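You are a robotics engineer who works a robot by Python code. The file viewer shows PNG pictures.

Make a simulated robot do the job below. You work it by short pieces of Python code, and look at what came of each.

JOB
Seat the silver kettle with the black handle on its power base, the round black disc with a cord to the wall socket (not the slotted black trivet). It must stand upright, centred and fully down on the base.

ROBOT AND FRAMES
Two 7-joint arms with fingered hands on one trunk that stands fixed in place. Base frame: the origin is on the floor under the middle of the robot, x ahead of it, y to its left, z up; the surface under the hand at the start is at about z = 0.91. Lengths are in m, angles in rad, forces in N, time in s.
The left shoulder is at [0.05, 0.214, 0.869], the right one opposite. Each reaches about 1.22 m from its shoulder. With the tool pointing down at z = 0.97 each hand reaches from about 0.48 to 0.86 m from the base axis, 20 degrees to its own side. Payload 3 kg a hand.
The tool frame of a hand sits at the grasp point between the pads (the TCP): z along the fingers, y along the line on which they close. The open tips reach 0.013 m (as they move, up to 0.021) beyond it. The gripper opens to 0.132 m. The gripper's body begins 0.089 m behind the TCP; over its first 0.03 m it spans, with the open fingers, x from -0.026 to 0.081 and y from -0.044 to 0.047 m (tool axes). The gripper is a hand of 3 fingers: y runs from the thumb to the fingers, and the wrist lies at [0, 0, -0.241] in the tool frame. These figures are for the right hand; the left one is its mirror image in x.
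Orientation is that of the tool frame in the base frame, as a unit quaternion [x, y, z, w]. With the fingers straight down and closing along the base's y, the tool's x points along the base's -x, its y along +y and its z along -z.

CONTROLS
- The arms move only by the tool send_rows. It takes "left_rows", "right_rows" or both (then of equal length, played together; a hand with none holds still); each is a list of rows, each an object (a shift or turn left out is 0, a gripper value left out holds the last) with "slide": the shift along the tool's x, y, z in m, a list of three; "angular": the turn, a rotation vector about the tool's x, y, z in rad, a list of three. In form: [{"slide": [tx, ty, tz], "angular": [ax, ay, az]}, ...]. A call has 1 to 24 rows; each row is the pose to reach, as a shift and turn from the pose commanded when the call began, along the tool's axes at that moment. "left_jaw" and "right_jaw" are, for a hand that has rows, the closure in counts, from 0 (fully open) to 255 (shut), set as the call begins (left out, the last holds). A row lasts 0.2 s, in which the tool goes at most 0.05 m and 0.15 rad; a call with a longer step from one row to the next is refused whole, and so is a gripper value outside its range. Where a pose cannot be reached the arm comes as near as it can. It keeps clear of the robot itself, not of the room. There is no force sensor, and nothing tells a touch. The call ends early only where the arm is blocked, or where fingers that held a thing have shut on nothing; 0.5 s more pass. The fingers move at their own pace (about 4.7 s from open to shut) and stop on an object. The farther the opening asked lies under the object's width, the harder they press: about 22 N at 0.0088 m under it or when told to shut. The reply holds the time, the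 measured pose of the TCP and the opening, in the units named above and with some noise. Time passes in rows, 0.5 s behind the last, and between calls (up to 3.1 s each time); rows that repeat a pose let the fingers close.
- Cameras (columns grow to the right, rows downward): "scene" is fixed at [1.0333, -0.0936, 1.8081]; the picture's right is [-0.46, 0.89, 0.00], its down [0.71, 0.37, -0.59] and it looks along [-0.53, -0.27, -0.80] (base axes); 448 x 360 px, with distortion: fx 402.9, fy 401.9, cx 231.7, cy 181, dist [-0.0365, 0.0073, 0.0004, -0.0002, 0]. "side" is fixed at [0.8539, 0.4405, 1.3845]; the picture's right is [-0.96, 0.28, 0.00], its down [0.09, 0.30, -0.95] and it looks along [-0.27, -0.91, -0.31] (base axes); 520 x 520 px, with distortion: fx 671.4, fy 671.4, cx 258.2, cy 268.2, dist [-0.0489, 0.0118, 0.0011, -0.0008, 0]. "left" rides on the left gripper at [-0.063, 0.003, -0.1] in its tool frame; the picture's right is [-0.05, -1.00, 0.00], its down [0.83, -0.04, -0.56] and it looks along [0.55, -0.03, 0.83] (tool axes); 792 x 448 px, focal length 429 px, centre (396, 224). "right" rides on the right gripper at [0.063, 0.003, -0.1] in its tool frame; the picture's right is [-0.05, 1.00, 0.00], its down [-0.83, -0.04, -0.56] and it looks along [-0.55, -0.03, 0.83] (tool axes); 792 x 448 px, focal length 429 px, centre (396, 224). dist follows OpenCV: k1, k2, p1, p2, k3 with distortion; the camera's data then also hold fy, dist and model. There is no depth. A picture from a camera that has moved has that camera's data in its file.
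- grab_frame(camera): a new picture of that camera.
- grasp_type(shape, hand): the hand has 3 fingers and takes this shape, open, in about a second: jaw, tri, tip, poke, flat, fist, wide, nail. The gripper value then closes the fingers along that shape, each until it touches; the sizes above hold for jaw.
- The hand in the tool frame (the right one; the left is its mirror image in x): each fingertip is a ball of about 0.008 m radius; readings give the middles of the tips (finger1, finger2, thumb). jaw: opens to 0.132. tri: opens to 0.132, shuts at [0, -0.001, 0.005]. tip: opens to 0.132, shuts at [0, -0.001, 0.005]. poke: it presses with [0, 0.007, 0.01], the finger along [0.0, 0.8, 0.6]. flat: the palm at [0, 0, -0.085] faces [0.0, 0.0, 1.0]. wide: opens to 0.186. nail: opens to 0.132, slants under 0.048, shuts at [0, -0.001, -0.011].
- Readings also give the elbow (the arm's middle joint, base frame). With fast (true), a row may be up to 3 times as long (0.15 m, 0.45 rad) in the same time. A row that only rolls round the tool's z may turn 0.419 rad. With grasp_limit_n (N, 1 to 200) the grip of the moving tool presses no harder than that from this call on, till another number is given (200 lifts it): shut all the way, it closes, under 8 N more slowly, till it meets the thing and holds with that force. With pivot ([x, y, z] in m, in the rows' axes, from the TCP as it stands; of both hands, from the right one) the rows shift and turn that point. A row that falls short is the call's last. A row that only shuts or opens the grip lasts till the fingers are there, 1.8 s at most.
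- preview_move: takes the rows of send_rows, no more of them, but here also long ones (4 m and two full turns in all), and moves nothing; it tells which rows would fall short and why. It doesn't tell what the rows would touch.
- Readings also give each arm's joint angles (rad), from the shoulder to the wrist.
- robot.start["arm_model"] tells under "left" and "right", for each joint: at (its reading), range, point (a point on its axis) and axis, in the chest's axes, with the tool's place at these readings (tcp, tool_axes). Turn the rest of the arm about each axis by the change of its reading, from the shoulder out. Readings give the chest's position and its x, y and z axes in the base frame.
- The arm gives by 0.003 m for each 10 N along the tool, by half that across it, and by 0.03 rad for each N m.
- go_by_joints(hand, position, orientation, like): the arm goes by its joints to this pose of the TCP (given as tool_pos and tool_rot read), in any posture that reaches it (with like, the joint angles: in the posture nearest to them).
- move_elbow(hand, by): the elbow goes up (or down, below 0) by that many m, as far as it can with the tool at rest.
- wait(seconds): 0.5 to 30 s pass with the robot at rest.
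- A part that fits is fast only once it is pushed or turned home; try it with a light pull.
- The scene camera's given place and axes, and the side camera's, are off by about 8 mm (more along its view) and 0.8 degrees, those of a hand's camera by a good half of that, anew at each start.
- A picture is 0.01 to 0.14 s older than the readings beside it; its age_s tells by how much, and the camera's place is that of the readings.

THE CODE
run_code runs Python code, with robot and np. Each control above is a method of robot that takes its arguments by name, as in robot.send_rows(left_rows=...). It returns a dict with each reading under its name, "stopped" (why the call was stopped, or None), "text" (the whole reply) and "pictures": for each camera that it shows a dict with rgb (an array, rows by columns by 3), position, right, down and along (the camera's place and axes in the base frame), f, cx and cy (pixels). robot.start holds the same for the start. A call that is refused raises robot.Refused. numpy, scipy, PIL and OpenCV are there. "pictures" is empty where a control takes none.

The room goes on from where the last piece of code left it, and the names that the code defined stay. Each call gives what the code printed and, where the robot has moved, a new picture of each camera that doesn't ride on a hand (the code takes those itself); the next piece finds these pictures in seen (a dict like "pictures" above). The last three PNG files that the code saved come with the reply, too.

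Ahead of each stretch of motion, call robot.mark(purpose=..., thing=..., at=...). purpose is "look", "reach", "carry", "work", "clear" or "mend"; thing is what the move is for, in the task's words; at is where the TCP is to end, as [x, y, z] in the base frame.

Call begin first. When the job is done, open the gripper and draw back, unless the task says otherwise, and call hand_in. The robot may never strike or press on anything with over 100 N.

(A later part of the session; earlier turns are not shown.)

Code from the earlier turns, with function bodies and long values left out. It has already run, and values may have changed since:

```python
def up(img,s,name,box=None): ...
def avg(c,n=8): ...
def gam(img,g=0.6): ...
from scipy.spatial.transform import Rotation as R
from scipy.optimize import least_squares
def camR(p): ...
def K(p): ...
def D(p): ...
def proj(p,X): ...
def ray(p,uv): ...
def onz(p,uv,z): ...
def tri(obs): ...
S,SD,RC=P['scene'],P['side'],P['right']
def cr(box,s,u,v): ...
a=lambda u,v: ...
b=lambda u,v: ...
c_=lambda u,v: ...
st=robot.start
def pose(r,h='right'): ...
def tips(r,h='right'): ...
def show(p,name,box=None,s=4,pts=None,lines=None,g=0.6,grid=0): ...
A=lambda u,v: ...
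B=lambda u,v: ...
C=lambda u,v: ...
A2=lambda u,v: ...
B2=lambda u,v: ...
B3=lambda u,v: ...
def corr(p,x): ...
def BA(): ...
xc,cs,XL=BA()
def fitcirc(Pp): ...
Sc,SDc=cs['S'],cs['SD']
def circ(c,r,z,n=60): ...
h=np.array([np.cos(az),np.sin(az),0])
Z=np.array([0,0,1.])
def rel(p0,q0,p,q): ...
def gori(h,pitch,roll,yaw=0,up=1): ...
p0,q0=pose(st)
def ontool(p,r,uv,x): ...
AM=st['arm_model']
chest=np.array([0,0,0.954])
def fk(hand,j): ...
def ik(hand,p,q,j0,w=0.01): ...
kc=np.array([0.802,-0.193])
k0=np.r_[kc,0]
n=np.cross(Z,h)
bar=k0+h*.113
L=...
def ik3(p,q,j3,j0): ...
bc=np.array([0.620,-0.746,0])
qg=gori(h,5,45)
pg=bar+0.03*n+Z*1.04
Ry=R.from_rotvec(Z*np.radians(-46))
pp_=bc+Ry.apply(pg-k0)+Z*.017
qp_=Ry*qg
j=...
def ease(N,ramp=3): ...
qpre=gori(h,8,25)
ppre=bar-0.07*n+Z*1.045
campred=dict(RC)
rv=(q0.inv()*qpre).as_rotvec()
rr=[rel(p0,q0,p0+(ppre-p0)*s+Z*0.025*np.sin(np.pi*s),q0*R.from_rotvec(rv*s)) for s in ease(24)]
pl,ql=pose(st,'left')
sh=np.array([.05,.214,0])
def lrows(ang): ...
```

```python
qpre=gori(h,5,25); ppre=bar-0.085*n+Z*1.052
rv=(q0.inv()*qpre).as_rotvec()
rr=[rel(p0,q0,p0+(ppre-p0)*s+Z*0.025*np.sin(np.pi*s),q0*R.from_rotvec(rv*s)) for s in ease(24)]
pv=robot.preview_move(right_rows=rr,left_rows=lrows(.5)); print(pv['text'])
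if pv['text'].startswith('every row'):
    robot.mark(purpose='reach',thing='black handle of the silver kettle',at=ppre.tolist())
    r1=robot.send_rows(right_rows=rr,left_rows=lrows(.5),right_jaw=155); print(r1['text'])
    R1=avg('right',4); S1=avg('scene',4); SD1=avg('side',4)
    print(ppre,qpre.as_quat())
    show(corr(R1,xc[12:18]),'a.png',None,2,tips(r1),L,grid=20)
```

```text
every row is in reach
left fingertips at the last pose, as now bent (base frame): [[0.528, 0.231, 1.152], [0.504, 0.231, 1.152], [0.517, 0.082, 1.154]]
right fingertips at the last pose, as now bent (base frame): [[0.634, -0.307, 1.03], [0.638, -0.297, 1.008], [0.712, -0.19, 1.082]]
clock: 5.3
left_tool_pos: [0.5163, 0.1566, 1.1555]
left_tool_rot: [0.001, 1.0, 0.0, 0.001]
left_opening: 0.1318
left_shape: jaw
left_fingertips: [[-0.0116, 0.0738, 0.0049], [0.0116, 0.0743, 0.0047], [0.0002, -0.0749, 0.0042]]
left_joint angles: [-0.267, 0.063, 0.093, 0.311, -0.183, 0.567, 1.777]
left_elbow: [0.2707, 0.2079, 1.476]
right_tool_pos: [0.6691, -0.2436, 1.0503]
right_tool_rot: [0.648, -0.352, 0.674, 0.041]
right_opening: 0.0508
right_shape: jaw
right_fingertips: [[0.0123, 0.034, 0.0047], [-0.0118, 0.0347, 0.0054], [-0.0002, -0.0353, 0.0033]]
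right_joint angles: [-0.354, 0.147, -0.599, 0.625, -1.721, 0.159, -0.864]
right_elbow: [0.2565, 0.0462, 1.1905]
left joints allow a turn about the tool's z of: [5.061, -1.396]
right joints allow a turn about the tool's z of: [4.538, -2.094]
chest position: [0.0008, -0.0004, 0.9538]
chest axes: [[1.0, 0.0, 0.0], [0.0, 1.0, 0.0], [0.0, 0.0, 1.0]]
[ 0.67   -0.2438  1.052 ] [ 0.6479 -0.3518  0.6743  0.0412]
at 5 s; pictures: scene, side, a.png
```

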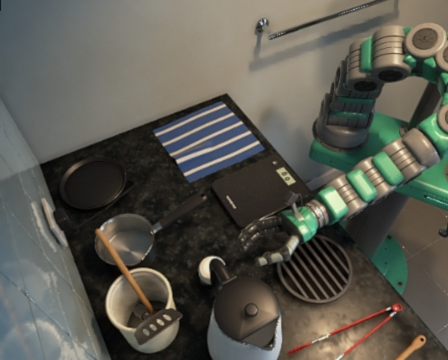

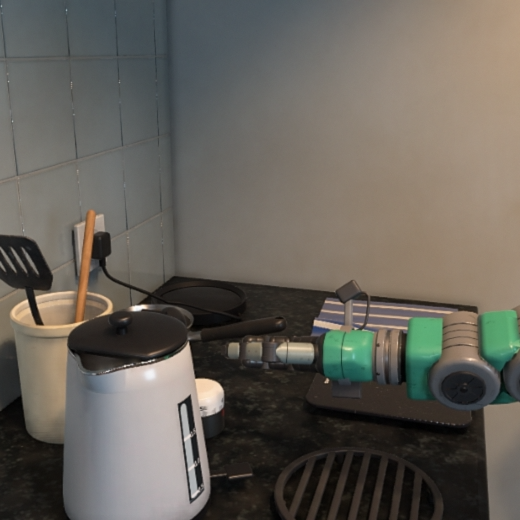

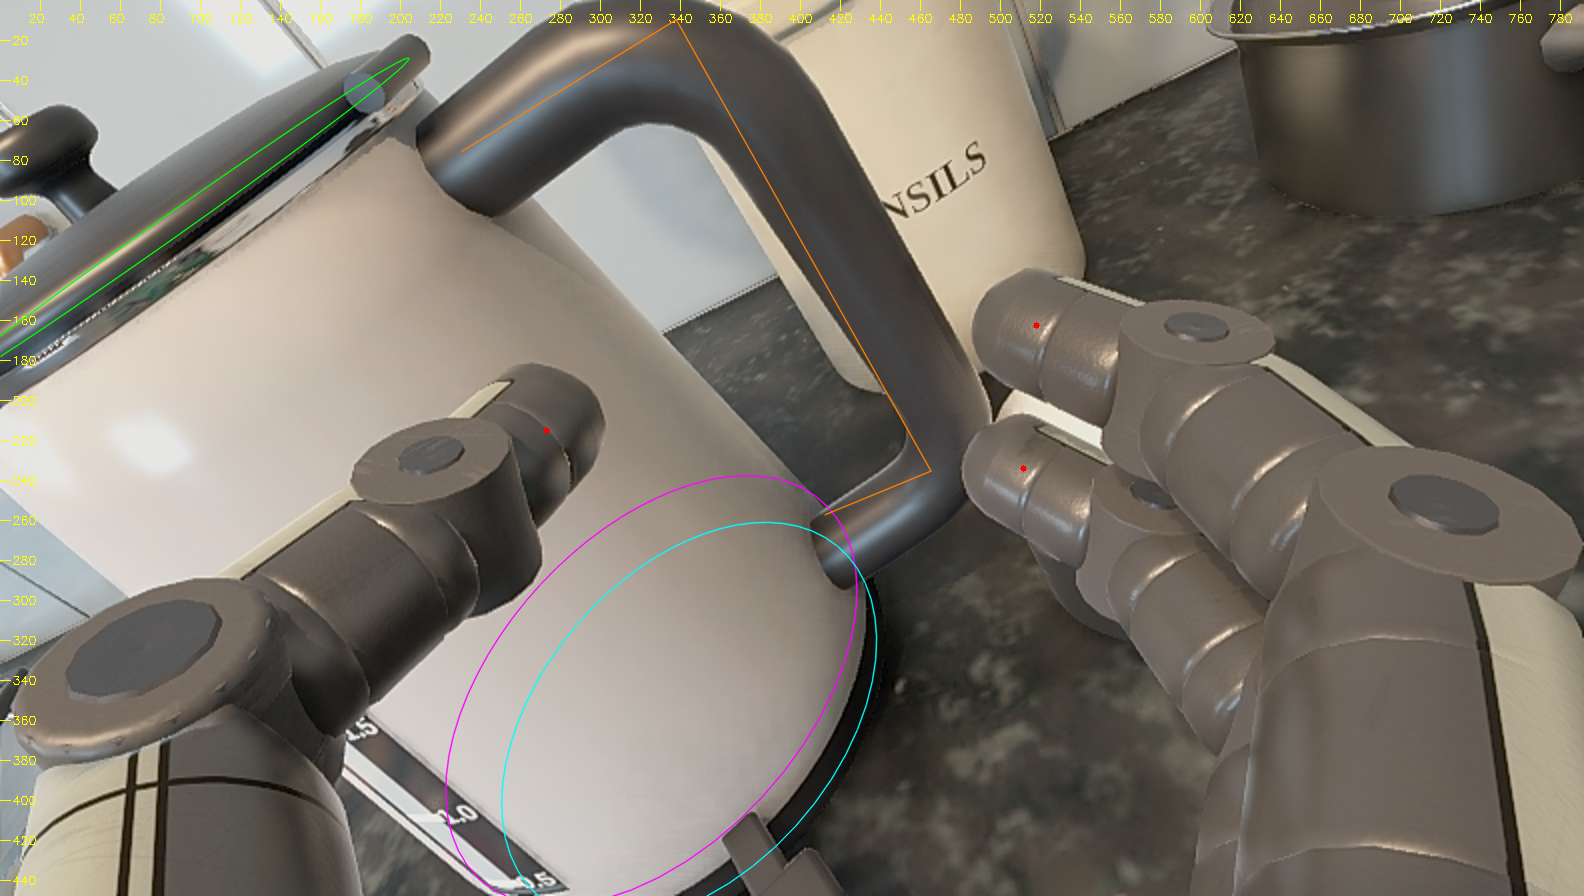

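```python
R1c=corr(R1,xc[12:18])
def onhp(p,uv,off=0):
    d=ray(p,uv); t=((k0+n*off-p['position'])@n)/(d@n); X=p['position']+d*t[:,None]; return np.c_[(X-k0)@h,X[:,2]]
inner=[(497,215),(550,175),(600,140),(650,123),(700,142),(740,190),(800,275),(860,357),(905,425),(900,460),(860,488),(815,517)]
outer=[(420,120),(480,68),(540,18),(720,5),(780,47),(825,103),(880,205),(940,312),(985,395),(990,430),(960,510),(900,555),(850,588)]
print(onhp(R1c,[C(*u) for u in inner])); print(onhp(R1c,[C(*u) for u in outer]))
print('body',onhp(R1c,[C(533,203),C(665,338),C(815,495)]))
for w in(.0095,.0105):
    print(w,ontool(R1c,r1,[C(432,455),C(143,648)],w),ontool(R1c,r1,[C(1196,326),C(1444,503)],w+.0117))
print('disc edge thumb',ontool(R1c,r1,[C(352,485),C(510,445),C(15,720),C(275,610)],.01))
print('disc edge f1',ontool(R1c,r1,[C(1120,322),C(1274,342),C(1320,490),C(1580,550)],.0217))
show(corr(S1,xc[:6]),'a.png',(190,180,350,320),8,tips(r1),grid=10)
show(corr(SD1,xc[6:12]),'b.png',(180,260,460,440),5,tips(r1),grid=10)
print(tips(r1))
```

```text
[[0.0575 1.0755]
 [0.0731 1.0771]
 [0.0867 1.0781]
 [0.0978 1.076 ]
 [0.1047 1.0678]
 [0.1069 1.0548]
 [0.1089 1.0305]
 [0.1116 1.0032]
 [0.113  0.9781]
 [0.1071 0.9677]
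 [0.0932 0.964 ]
 [0.0772 0.9604]]
[[0.0571 1.0988]
 [0.0744 1.1008]
 [0.0904 1.1025]
 [0.1218 1.0881]
 [0.1283 1.0761]
 [0.1313 1.0623]
 [0.1323 1.0369]
 [0.1339 1.0054]
 [0.1351 0.9768]
 [0.1324 0.9652]
 [0.1148 0.9419]
 [0.0924 0.9337]
 [0.073  0.9282]]
body [[0.066  1.0739]
 [0.0723 1.0315]
 [0.081  0.9679]]
0.0095 [[ 0.0095 -0.042  -0.0169]
 [ 0.0095 -0.0578 -0.0468]] [[ 0.0212  0.0458 -0.0153]
 [ 0.0212  0.0526 -0.0475]]
0.0105 [[ 0.0105 -0.0411 -0.0184]
 [ 0.0105 -0.0567 -0.0478]] [[ 0.0222  0.0448 -0.0172]
 [ 0.0222  0.0515 -0.0488]]
disc edge thumb [[ 0.01   -0.0488 -0.0231]
 [ 0.01   -0.0327 -0.0162]
 [ 0.01   -0.0631 -0.0549]
 [ 0.01   -0.0474 -0.043 ]]
disc edge f1 [[ 0.0217  0.0377 -0.0145]
 [ 0.0217  0.0516 -0.0207]
 [ 0.0217  0.0437 -0.0459]
 [ 0.0217  0.0579 -0.054 ]]
[[ 0.6538 -0.2765  1.0467]
 [ 0.6578 -0.2677  1.0246]
 [ 0.69   -0.2188  1.0647]]
at 5 s; pictures: a.png, b.png
```

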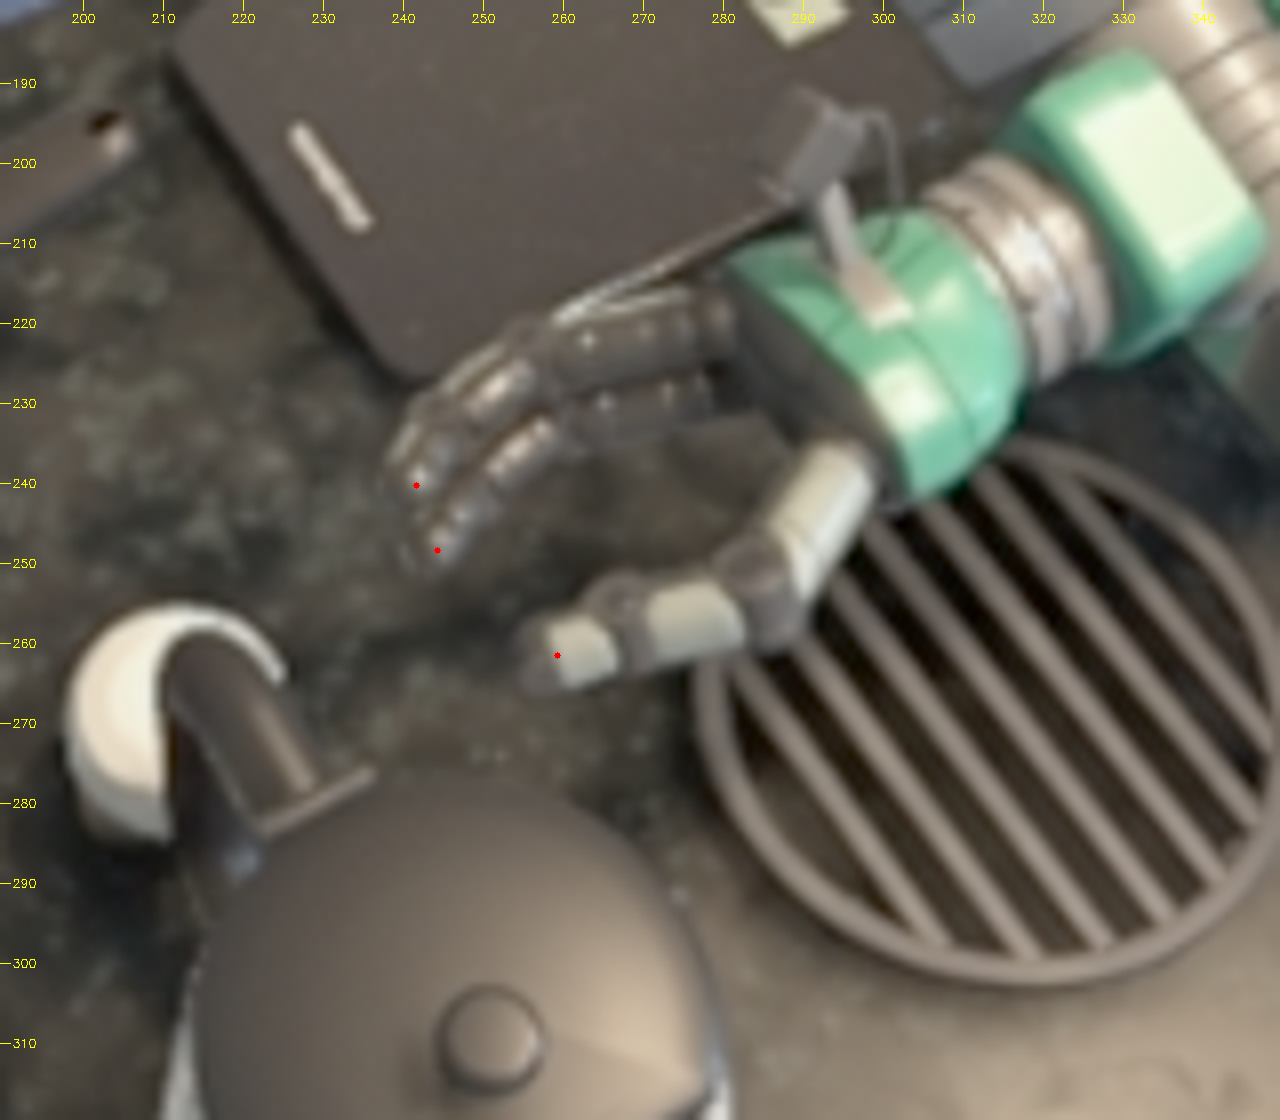

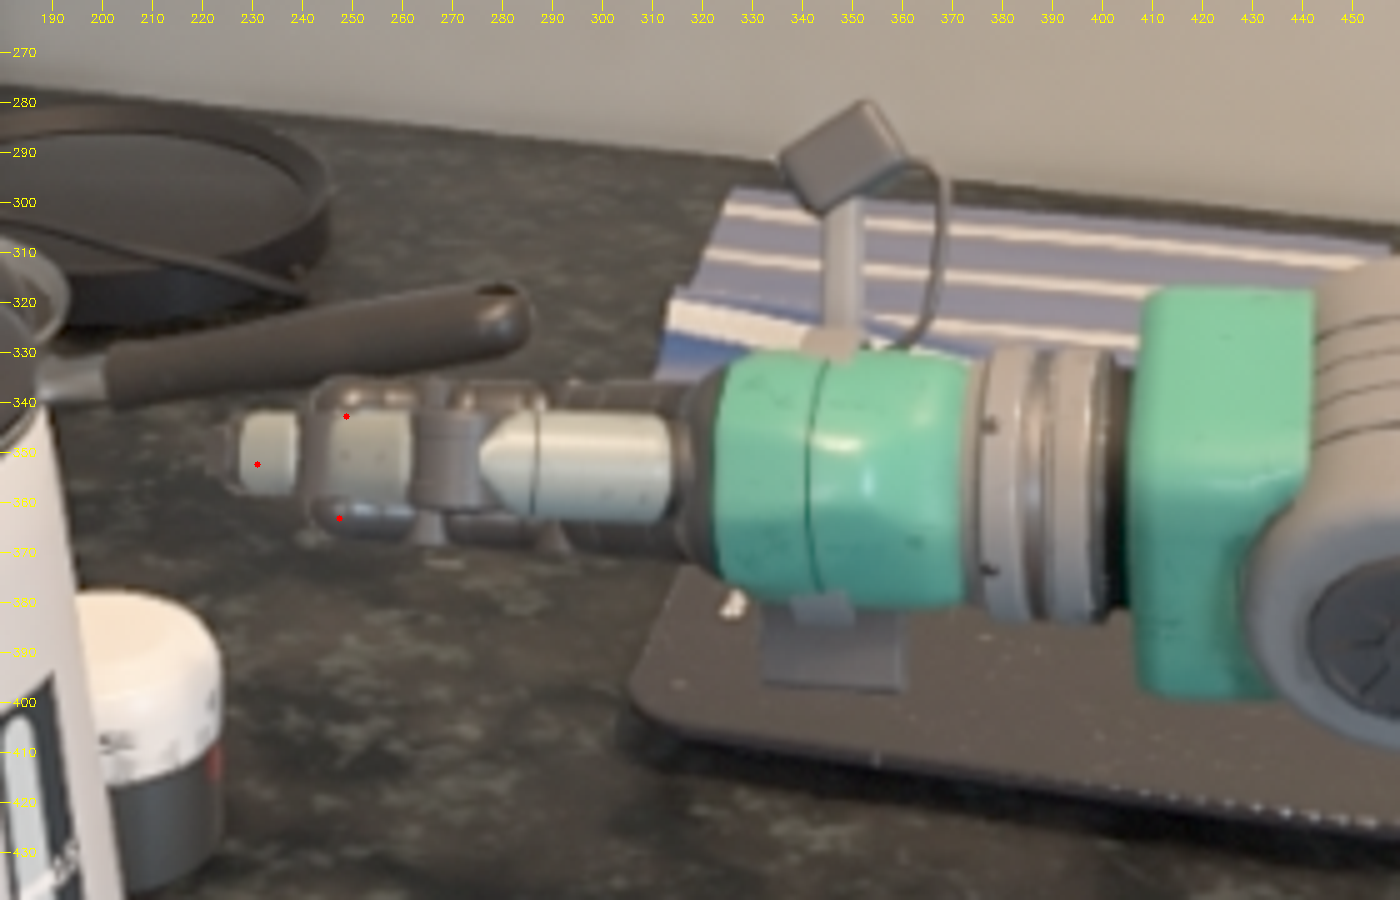

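```python
def dens(Pl,m=12):
    Pl=np.array(Pl,float); return np.vstack([np.linspace(Pl[i],Pl[i+1],m) for i in range(len(Pl)-1)])
HP=[(.058,1.087),(.090,1.090),(.103,1.087),(.113,1.078),(.119,1.060),(.1205,1.035),(.1228,1.005),(.124,.975),(.113,.955),(.078,.945)]
HL=dens([k0+h*r+Z*z+n*.001 for r,z in HP],20)
def digit(kind,y):
    f=lambda v:np.polyval(np.polyfit([.074,.0345,.008],v,2),y)
    if kind=='t': return dens([[0,-y,.004],[0,-f([.071,.0415,.021]),f([-.018,-.0175,-.014])],[0,-f([.059,.057,.046]),f([-.049,-.047,-.040])],[0,-.03,-.095]])
    x=.012 if kind=='u' else -.012
    return dens([[x,y,.005],[x,f([.0695,.0452,.024]),f([-.018,-.0165,-.012])],[x,f([.059,.052,.040]),f([-.0495,-.048,-.042])],[x,.033,-.098]])
def clr(p,q,kind,y):
    X=p+q.apply(digit(kind,y)); d=np.linalg.norm(X[:,None]-HL[None],axis=2)
    top=d[:,:40].min()-.0205; vb=d[:,60:].min()-.020
    rb=np.interp(X[:,2],[.935,1.105],[.078,.058]); body=(np.linalg.norm(X[:,:2]-kc,axis=1)-rb).min()-.0105
    return np.round([vb*1e3,top*1e3,body*1e3,(X[:,2].min()-.01-.974)*1e3],1)
qg=gori(h,3,37); pg=k0+h*.1150+n*.0145+Z*1.037
for y in(.038,.034,.03,.026,.022,.018,.014,.01): print(y,[clr(pg,qg,k,y) for k in 'tlu'])
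pc,qc=ppre,qpre
path=[]
for s in ease(12,3):
    sn=s; sl=min(1,s/0.6); sl=sl*(2-sl); sr=np.clip((s-.6)/.4,0,1)**1.5
    r_=.113+(.117-.113)*sl+(.115-.117)*sr
    p=k0+h*r_+n*(-.085+(.0145+.085)*sn)+Z*(1.052+(1.037-1.052)*sl); q=gori(h,5-2*s,25+5*s+7*sr); path.append((p,q))
    print(round(s,2),[clr(p,q,k,.0385) for k in 'tlu'])
print(robot.preview_move(right_rows=[rel(pc,qc,*x) for x in path])['text'])
show(R1c,'a.png',None,1.5,None,[HL]+[pg+qg.apply(digit(k,.0385)) for k in 'tlu'])
show(corr(S1,xc[:6]),'b.png',(190,220,290,320),8,tips(r1),[HL]+[pg+qg.apply(digit(k,.0385)) for k in 'tlu'])
```

```text
0.038 [array([15.1,  3.5,  3. , 75.6]), array([-0.1, 70.9, 58.9, 14. ]), array([15.1, 62. , 75.6, 33.2])]
0.034 [array([13.2,  5. ,  3.7, 73.2]), array([-2.5, 67.5, 56.1, 14.8]), array([12.6, 58.3, 72.8, 33.9])]
0.03 [array([11.3,  6.4,  4.3, 70.8]), array([-4.9, 64.2, 53.2, 15.6]), array([10.2, 54.6, 69.9, 34.8])]
0.026 [array([ 9.4,  7.7,  4.9, 68.4]), array([-7.1, 61. , 50.3, 16.5]), array([ 7.7, 50.9, 67. , 35.7])]
0.022 [array([ 7.1,  8.9,  5.6, 66. ]), array([-9.2, 57.8, 47.5, 17.5]), array([ 5.4, 47.3, 64.2, 36.7])]
0.018 [array([ 4.6,  9.9,  6.4, 63.6]), array([-11.2,  54.7,  44.6,  18.6]), array([ 3.1, 43.7, 61.3, 37.7])]
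0.014 [array([ 2.2, 10.8,  7.3, 61.2]), array([-13.2,  51.8,  41.8,  19.7]), array([ 0.9, 40.2, 58.4, 38.9])]
0.01 [array([-0.2, 11.7,  8.3, 58.8]), array([-15. ,  48.9,  38.9,  21. ]), array([-1.3, 36.7, 55.6, 40.1])]
0.03 [array([65.9, 60.5, 36.8, 82.6]), array([63.5, 89.9, 85.6, 36.9]), array([65.5, 82. , 96.3, 58.6])]
0.08 [array([61. , 55.9, 33.3, 80.3]), array([58.2, 87.7, 83.2, 34.2]), array([60.6, 79.4, 94.1, 55.8])]
0.17 [array([53.7, 49.3, 28.4, 77.2]), array([50.3, 84.7, 79.7, 30.6]), array([53.5, 75.7, 91.1, 52.1])]
0.28 [array([44.3, 40.9, 22.6, 74.1]), array([40. , 81. , 75.6, 26.6]), array([44.3, 71.3, 87.6, 48.1])]
0.39 [array([35.5, 33. , 17.6, 72. ]), array([30. , 77.6, 72.1, 23.7]), array([35.6, 67.4, 84.6, 45. ])]
0.5 [array([27.5, 25.7, 13.6, 70.9]), array([20.4, 74.6, 69.2, 21.6]), array([27.7, 64. , 82.2, 42.9])]
0.61 [array([21. , 19.3, 10.8, 70.8]), array([11.7, 71.8, 66.9, 20.6]), array([21.1, 61. , 80.4, 41.7])]
0.72 [array([16.4, 14.1,  8.7, 71.8]), array([ 4.1, 69.9, 64.5, 19.2]), array([16.2, 59.4, 78.7, 40. ])]
0.83 [array([14.5, 10.2,  6.6, 73.3]), array([-0.5, 69.5, 62.1, 17.3]), array([13.8, 59.5, 77.3, 37.5])]
0.92 [array([15. ,  7.1,  4.6, 74.6]), array([-0.5, 70. , 60.6, 15.7]), array([14.1, 60.6, 76.5, 35.4])]
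0.97 [array([15.2,  4.7,  3.4, 75.5]), array([ 0. , 70.8, 59.7, 14.5]), array([15. , 61.8, 76.1, 33.9])]
1.0 [array([15.3,  3.2,  2.9, 75.9]), array([ 0.2, 71.3, 59.3, 13.9]), array([15.4, 62.5, 76. , 33.1])]
every row is in reach
right fingertips at the last pose, as now bent (base frame): [[0.739, -0.33, 1.024], [0.745, -0.317, 1.005], [0.772, -0.277, 1.056]]
at 5 s; pictures: scene, side, a.png, b.png
```

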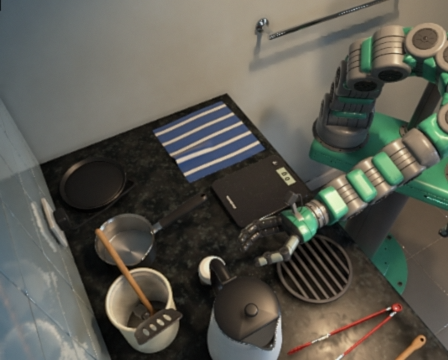

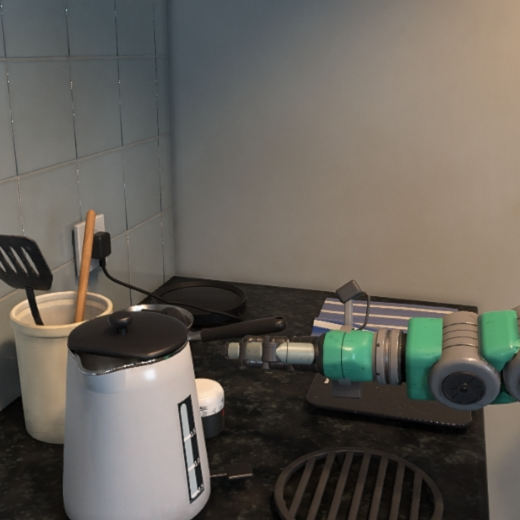

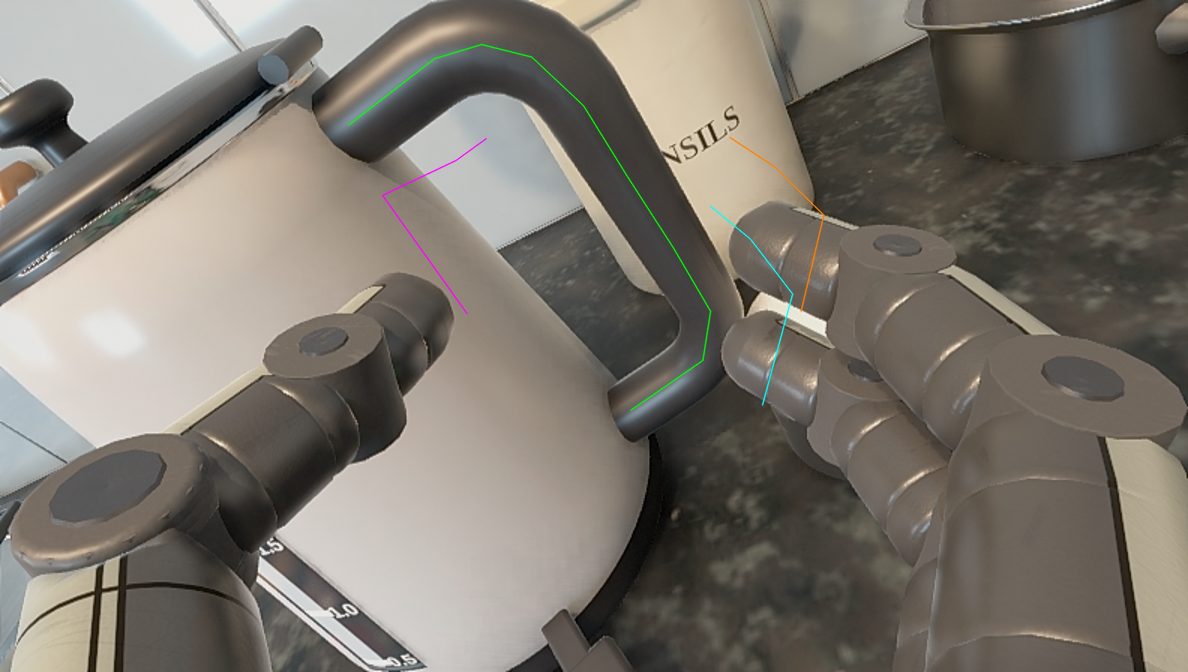

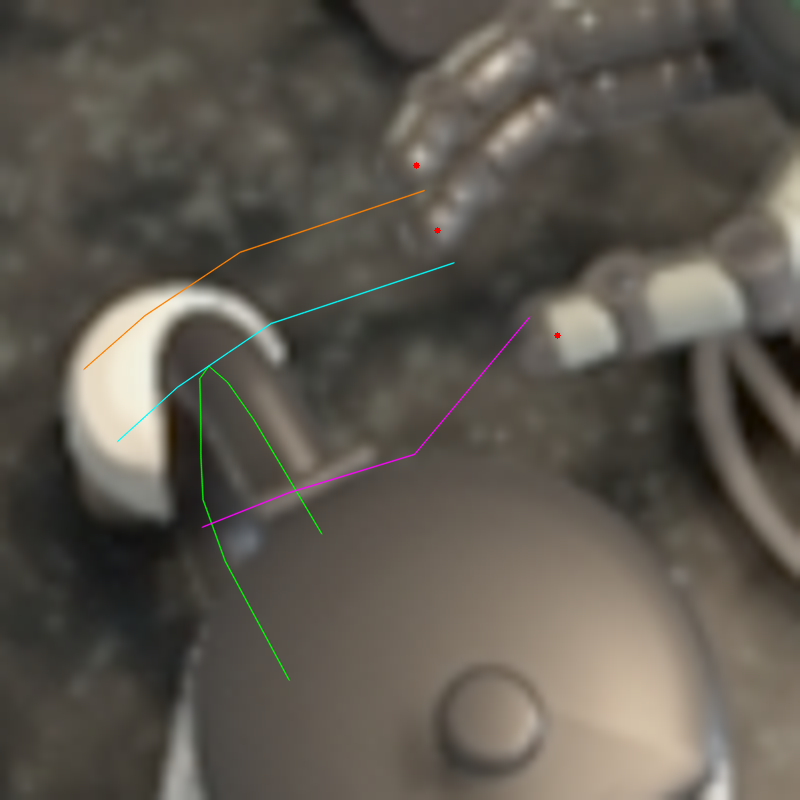

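```python
def touch(p,q,k):
    ys=np.arange(.05,0,-.0005)
    for y in ys:
        if clr(p,q,k,y)[0]<=0: return round(float(y),4)
for roll in(30,34,38):
  for dn in(.008,.012):
    for r_ in(.118,.120):
        q=gori(h,3,roll); p=k0+h*r_+n*dn+Z*1.041
        t=[touch(p,q,k) for k in 'tlu']
        print(roll,dn,r_,t,clr(p,q,'t',.0345),clr(p,q,'t',t[0]))
```

```text
30 0.008 0.118 [0.0175, 0.0315, 0.0135] [11.7  7.5  5.4 74. ] [ 0.  12.8  8.5 65.5]
30 0.008 0.12 [0.0195, 0.029, 0.011] [ 9.8  7.7  7.3 74. ] [-0.3 11.9  9.9 66.5]
30 0.012 0.118 [0.015, 0.029, 0.01] [12.5  6.3  3.9 74. ] [ 0.  12.   7.5 64.3]
30 0.012 0.12 [0.0175, 0.026, 0.007] [10.6  6.5  5.7 74. ] [-0.1 11.2  8.8 65.5]
34 0.008 0.118 [0.0185, 0.034, 0.0135] [ 9.8  5.3  7.5 76.1] [ 0.  10.6 10.3 67.1]
34 0.008 0.12 [0.021, 0.0315, 0.011] [ 7.9  5.5  9.4 76.1] [-0.   9.6 11.6 68.5]
34 0.012 0.118 [0.016, 0.032, 0.01] [10.5  4.   6.  76.1] [ 0.   9.8  9.3 65.7]
34 0.012 0.12 [0.0185, 0.029, 0.007] [ 8.6  4.2  7.9 76.1] [-0.2  8.9 10.6 67.1]
38 0.008 0.118 [0.0195, 0.0375, 0.0135] [ 7.7  3.2  9.8 78. ] [-0.1  8.4 12.3 68.8]
38 0.008 0.12 [0.0225, 0.0345, 0.0105] [ 5.9  3.4 11.7 78. ] [-0.1  7.3 13.6 70.6]
38 0.012 0.118 [0.017, 0.0355, 0.01] [ 8.4  1.8  8.4 78. ] [-0.2  7.5 11.3 67.2]
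38 0.012 0.12 [0.0205, 0.0325, 0.007] [ 6.5  2.  10.3 78. ] [ 0.   6.3 12.5 69.4]
at 5 s; pictures: none, as the robot has not moved
```

```python
path=[]
for s in ease(11,3):
    sl=min(1,s/0.7); sl=sl*(2-sl); sr=np.clip((s-.75)/.25,0,1)**1.5
    r_=.113+(.122-.113)*sl+(.120-.122)*sr
    p=k0+h*r_+n*(-.085+(.011+.085)*s)+Z*(1.052+(1.042-1.052)*sl); q=gori(h,5-2*s,25+3*s+6.5*sr); path.append((p,q))
    print(round(s,2),[clr(p,q,k,.0345) for k in 'tlu'])
def go(path,**kw):
    global pc,qc
    r=robot.send_rows(right_rows=[rel(pc,qc,*x) for x in path],**kw); pc,qc=path[-1]
    p,q=pose(r)
    print('stopped',r['stopped'],'t',r['clock'],'pos',p,'err mm',(p-pc)*1e3,'rot err deg (base)',np.degrees((q*qc.inv()).as_rotvec()),'\nopen',r['right_opening'],r['right_fingertips'],r['right_joint angles'],r['right_elbow'])
    return r
robot.mark(purpose='reach',thing='black handle of the silver kettle',at=path[-1][0].tolist())
r2=go(path)
R2=avg('right',4); S2=avg('scene',4); SD2=avg('side',4)
R2c=corr(R2,xc[12:18])
show(R2c,'a.png',None,2,tips(r2),[HL]+[pc+qc.apply(digit(k,.0345)) for k in 'tlu'],grid=20)
show(corr(S2,xc[:6]),'b.png',(180,220,320,360),7,tips(r2),[HL])
```

```text
0.03 [array([64.4, 60.8, 39.6, 81.4]), array([62.4, 87.2, 82.9, 38.5]), array([64. , 79.3, 93.5, 60.1])]
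0.09 [array([58.6, 55.7, 36.5, 79.8]), array([56.8, 84.3, 81.1, 36.6]), array([59. , 76.1, 92. , 58.2])]
0.19 [array([49.9, 48.1, 32.4, 77.9]), array([48.6, 80.3, 78.5, 34.1]), array([51.6, 71.7, 89.9, 55.7])]
0.31 [array([38.7, 38.5, 27.5, 75.8]), array([37.9, 75.5, 75.4, 31.3]), array([42.3, 66.5, 87.4, 52.8])]
0.44 [array([28.1, 29.2, 23.5, 74.4]), array([27.6, 71.4, 72.8, 29.1]), array([33.7, 62. , 85.3, 50.6])]
0.56 [array([18.5, 20.9, 20.4, 73.6]), array([18.2, 68. , 70.7, 27.6]), array([26.4, 58.4, 83.6, 49. ])]
0.69 [array([11. , 14.4, 17.7, 73.4]), array([10.2, 65.3, 69. , 26.8]), array([20.7, 55.7, 82.3, 48.1])]
0.81 [array([ 7. , 10.4, 14. , 74.1]), array([ 4.8, 63.9, 67.4, 25.7]), array([17.4, 54.5, 81.2, 46.8])]
0.91 [array([ 7. ,  7.7, 11.1, 75.5]), array([ 2.7, 63.8, 65.3, 23.7]), array([16.5, 55. , 80.1, 44.3])]
0.97 [array([ 7.7,  4.9,  9.4, 76.7]), array([ 2.8, 64.2, 63.8, 22.1]), array([16.9, 56. , 79.3, 42.1])]
1.0 [array([ 7.9,  3.3,  8.7, 77.3]), array([ 2.9, 64.6, 63. , 21.2]), array([17.3, 56.6, 78.9, 41. ])]
stopped None t 7.9 pos [ 0.7472 -0.2997  1.04  ] err mm [-0.5382  0.8949 -2.    ] rot err deg (base) [-0.3294  0.3037 -0.2036] 
open 0.0508 [[0.0123, 0.034, 0.0047], [-0.0118, 0.0347, 0.0054], [-0.0002, -0.0353, 0.0033]] [-0.056, 0.175, -0.492, 0.559, -1.922, 0.241, -0.794] [0.3557, -0.0218, 1.2107]
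at 8 s; pictures: scene, side, a.png, b.png
```

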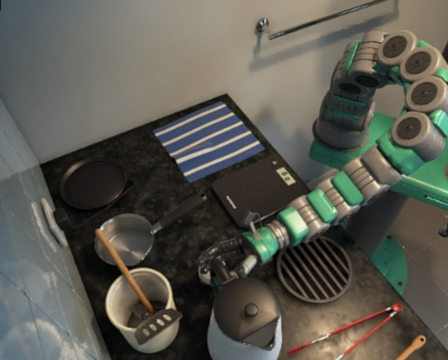

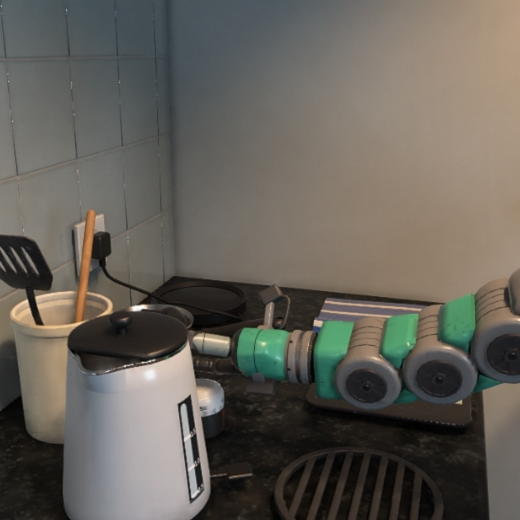

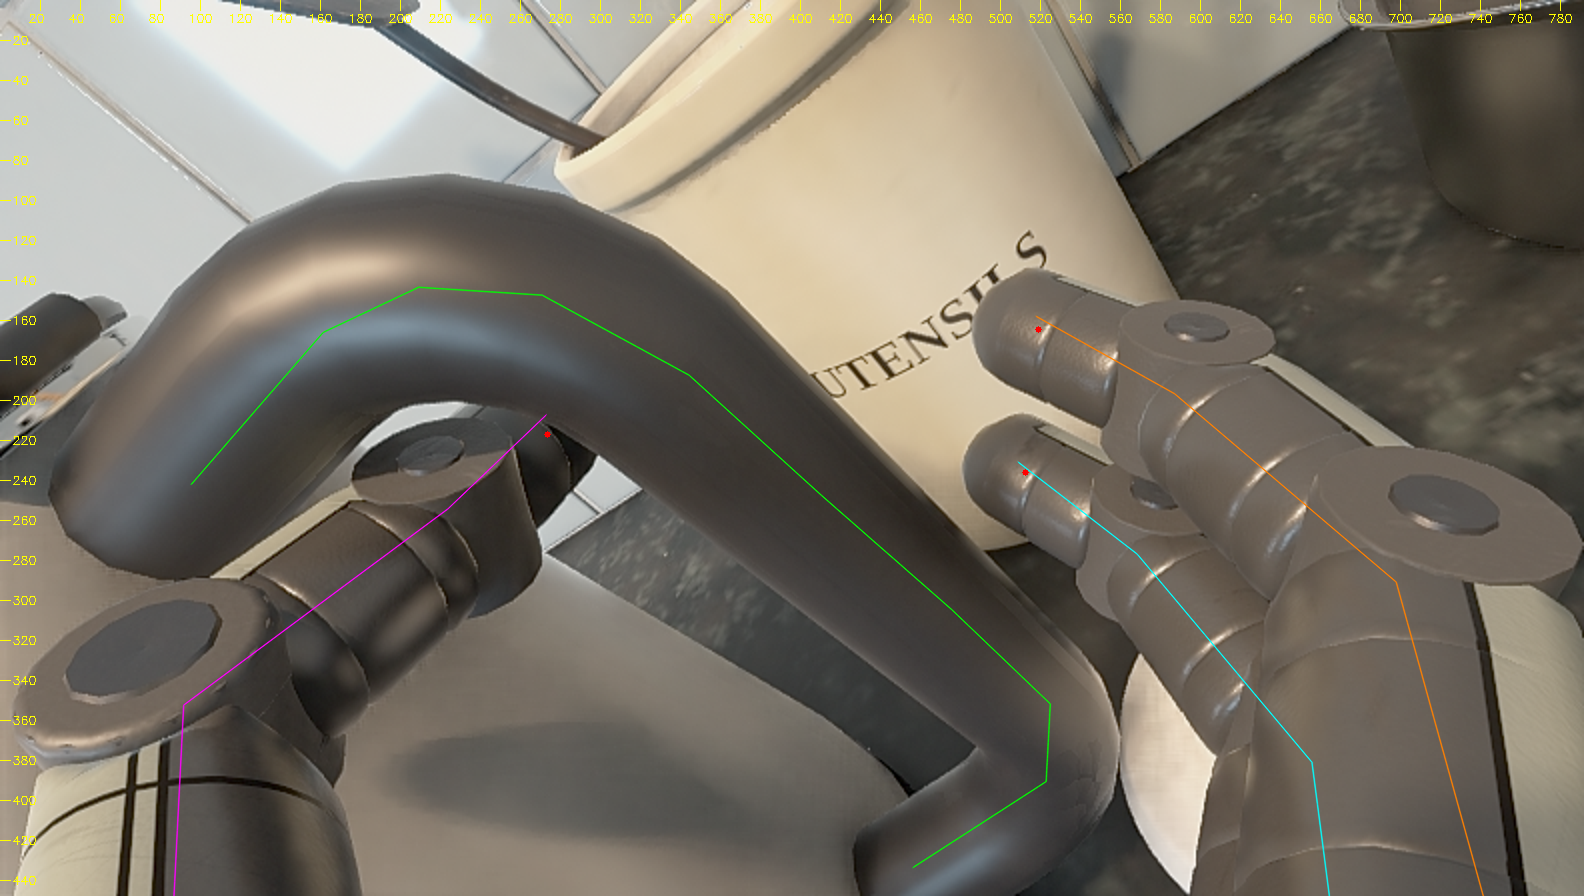

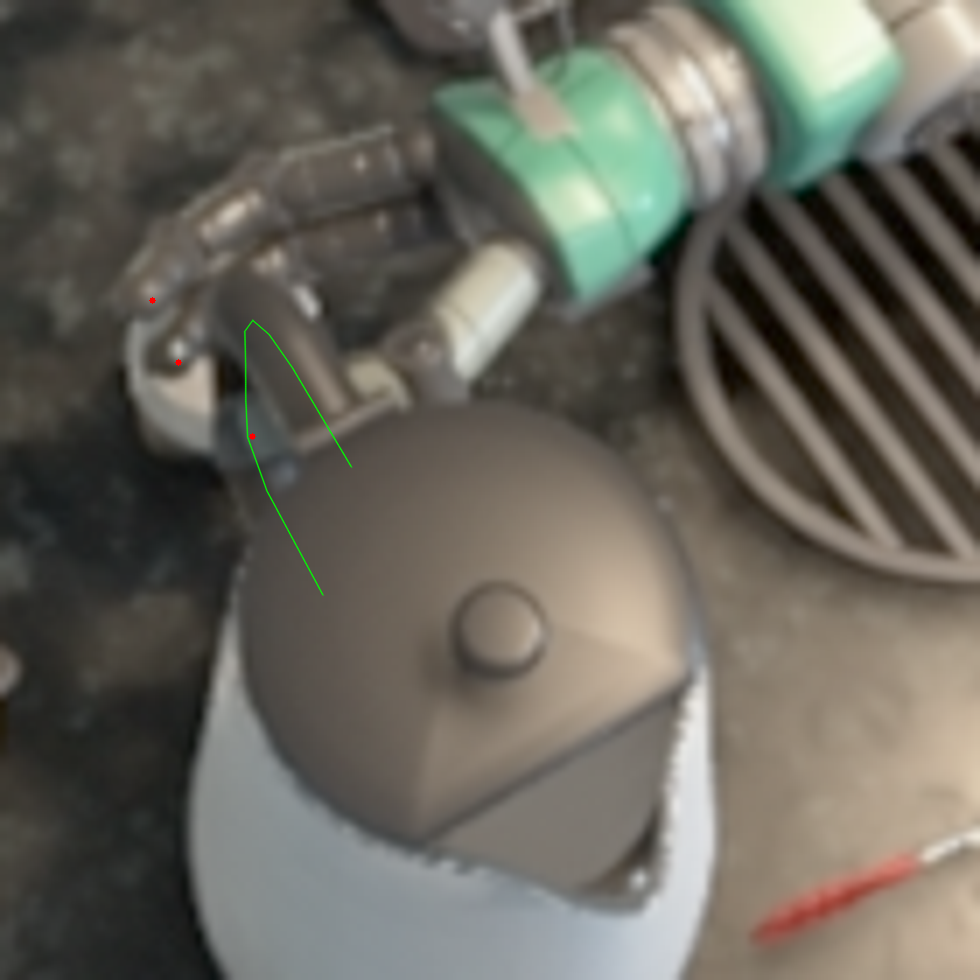

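```python
robot.mark(purpose='reach',thing='black handle of the silver kettle',at=pc.tolist())
r3=go([(pc,qc)],right_jaw=255)
def snap():
    return corr(avg('right',3),xc[12:18]),corr(avg('scene',4),xc[:6]),corr(avg('side',4),xc[6:12])
R3,S3,SD3=snap()
KM=[HL,circ(kc,.058,1.108),circ(kc,.078,.935),circ(kc,.076,.912)]
show(R3,'a.png',None,2,tips(r3),KM,grid=20)
show(S3,'b.png',(180,220,320,360),7,tips(r3),KM)
show(SD3,'c.png',(30,260,310,520),4,tips(r3),KM)
```

```text
stopped None t 10.4 pos [ 0.7494 -0.3006  1.0409] err mm [ 1.6618 -0.0051 -1.1   ] rot err deg (base) [-0.1192  0.0883 -0.0126] 
open 0.0159 [[0.0125, 0.0018, 0.0026], [-0.0122, 0.0209, 0.004], [-0.0006, -0.0134, 0.0018]] [-0.051, 0.175, -0.49, 0.555, -1.925, 0.241, -0.792] [0.3545, -0.0239, 1.2103]
at 11 s; pictures: scene, side, a.png, b.png, c.png
```

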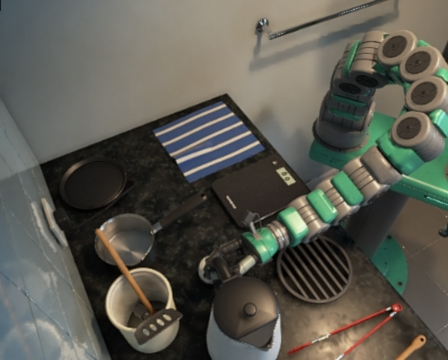

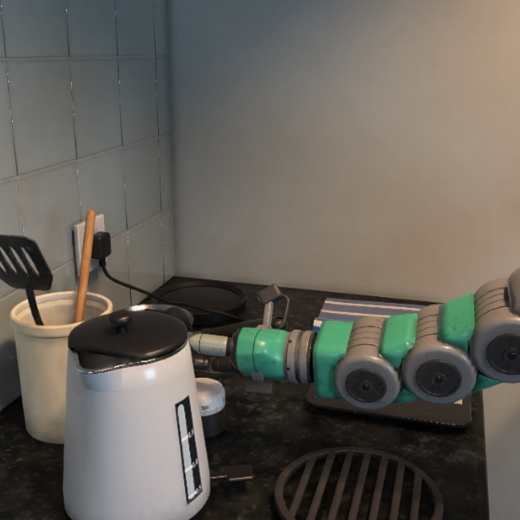

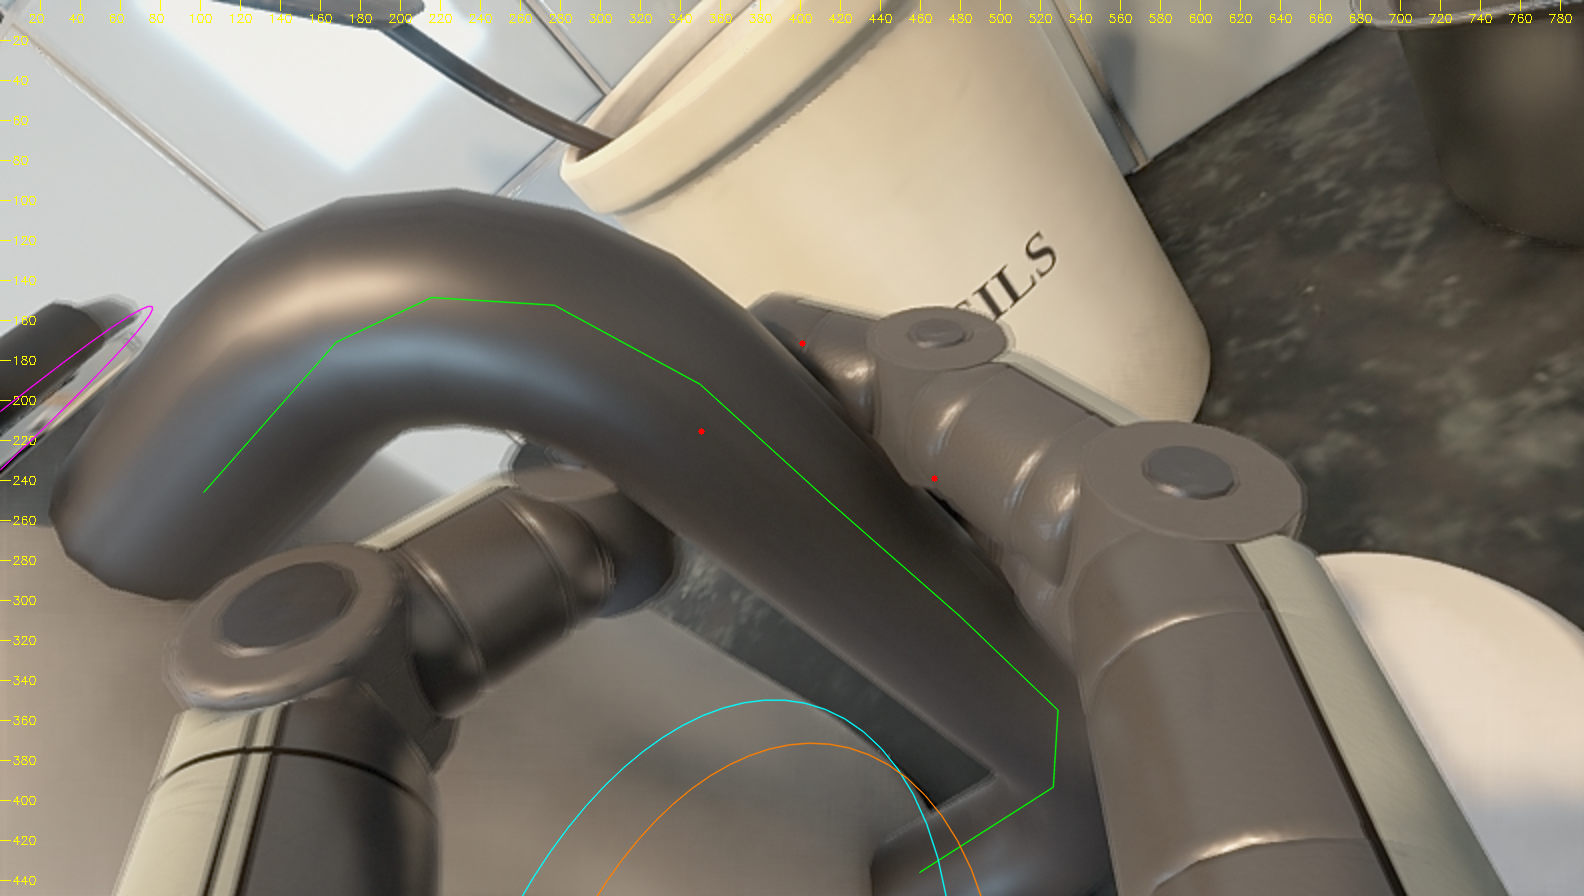

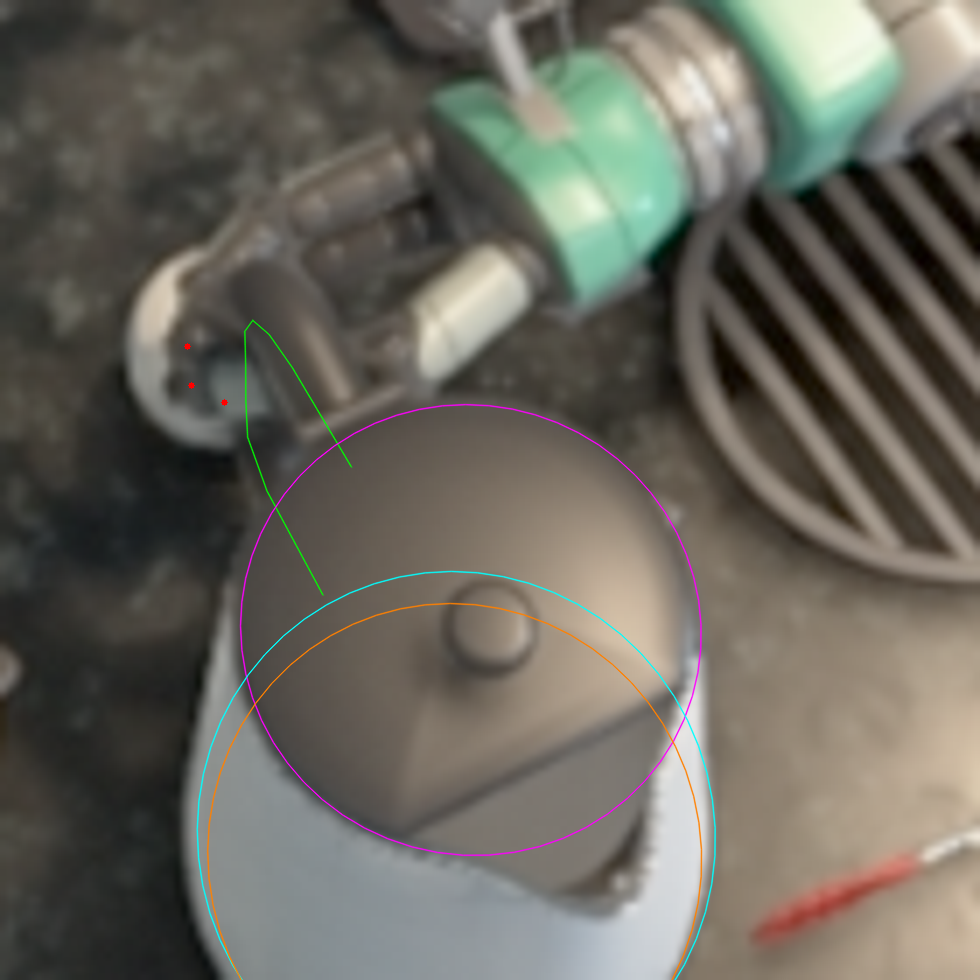

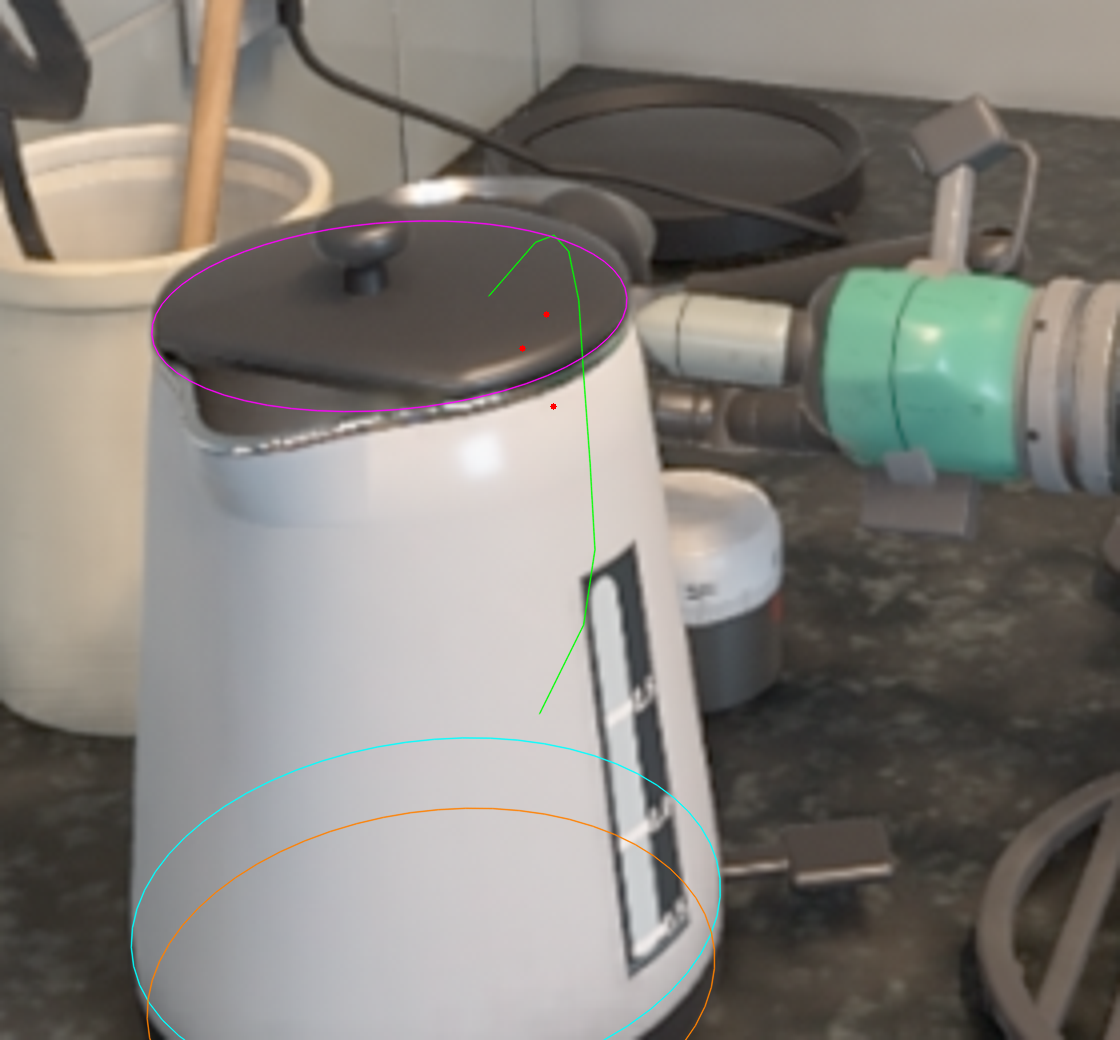

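```python
pgr,qgr=pc.copy(),qc
tgt=pc+Z*.035-h*.012
robot.mark(purpose='carry',thing='silver kettle',at=tgt.tolist())
r4=go([(pgr+(tgt-pgr)*s,qgr*R.from_rotvec([0,0,np.radians(2)*min(1,3*s)])) for s in ease(7,3)])
R4,S4,SD4=snap()
KM2=[x+(tgt-pgr) for x in KM]
show(R4,'a.png',None,2,tips(r4),KM2,grid=20)
show(S4,'b.png',(180,220,320,360),7,tips(r4),KM2)
show(SD4,'c.png',(30,260,310,520),4,tips(r4),KM2)
```

```text
stopped None t 12.7 pos [ 0.7552 -0.2916  1.0754] err mm [ 1.1028 -1.1817 -1.6   ] rot err deg (base) [-0.5228  0.162   0.047 ] 
open 0.0099 [[0.0117, -0.0028, 0.001], [-0.0122, 0.0209, 0.004], [-0.0005, -0.0088, 0.0005]] [-0.044, 0.154, -0.487, 0.543, -1.89, 0.22, -0.867] [0.3477, -0.0233, 1.2384]
at 13 s; pictures: scene, side, a.png, b.png, c.png
```

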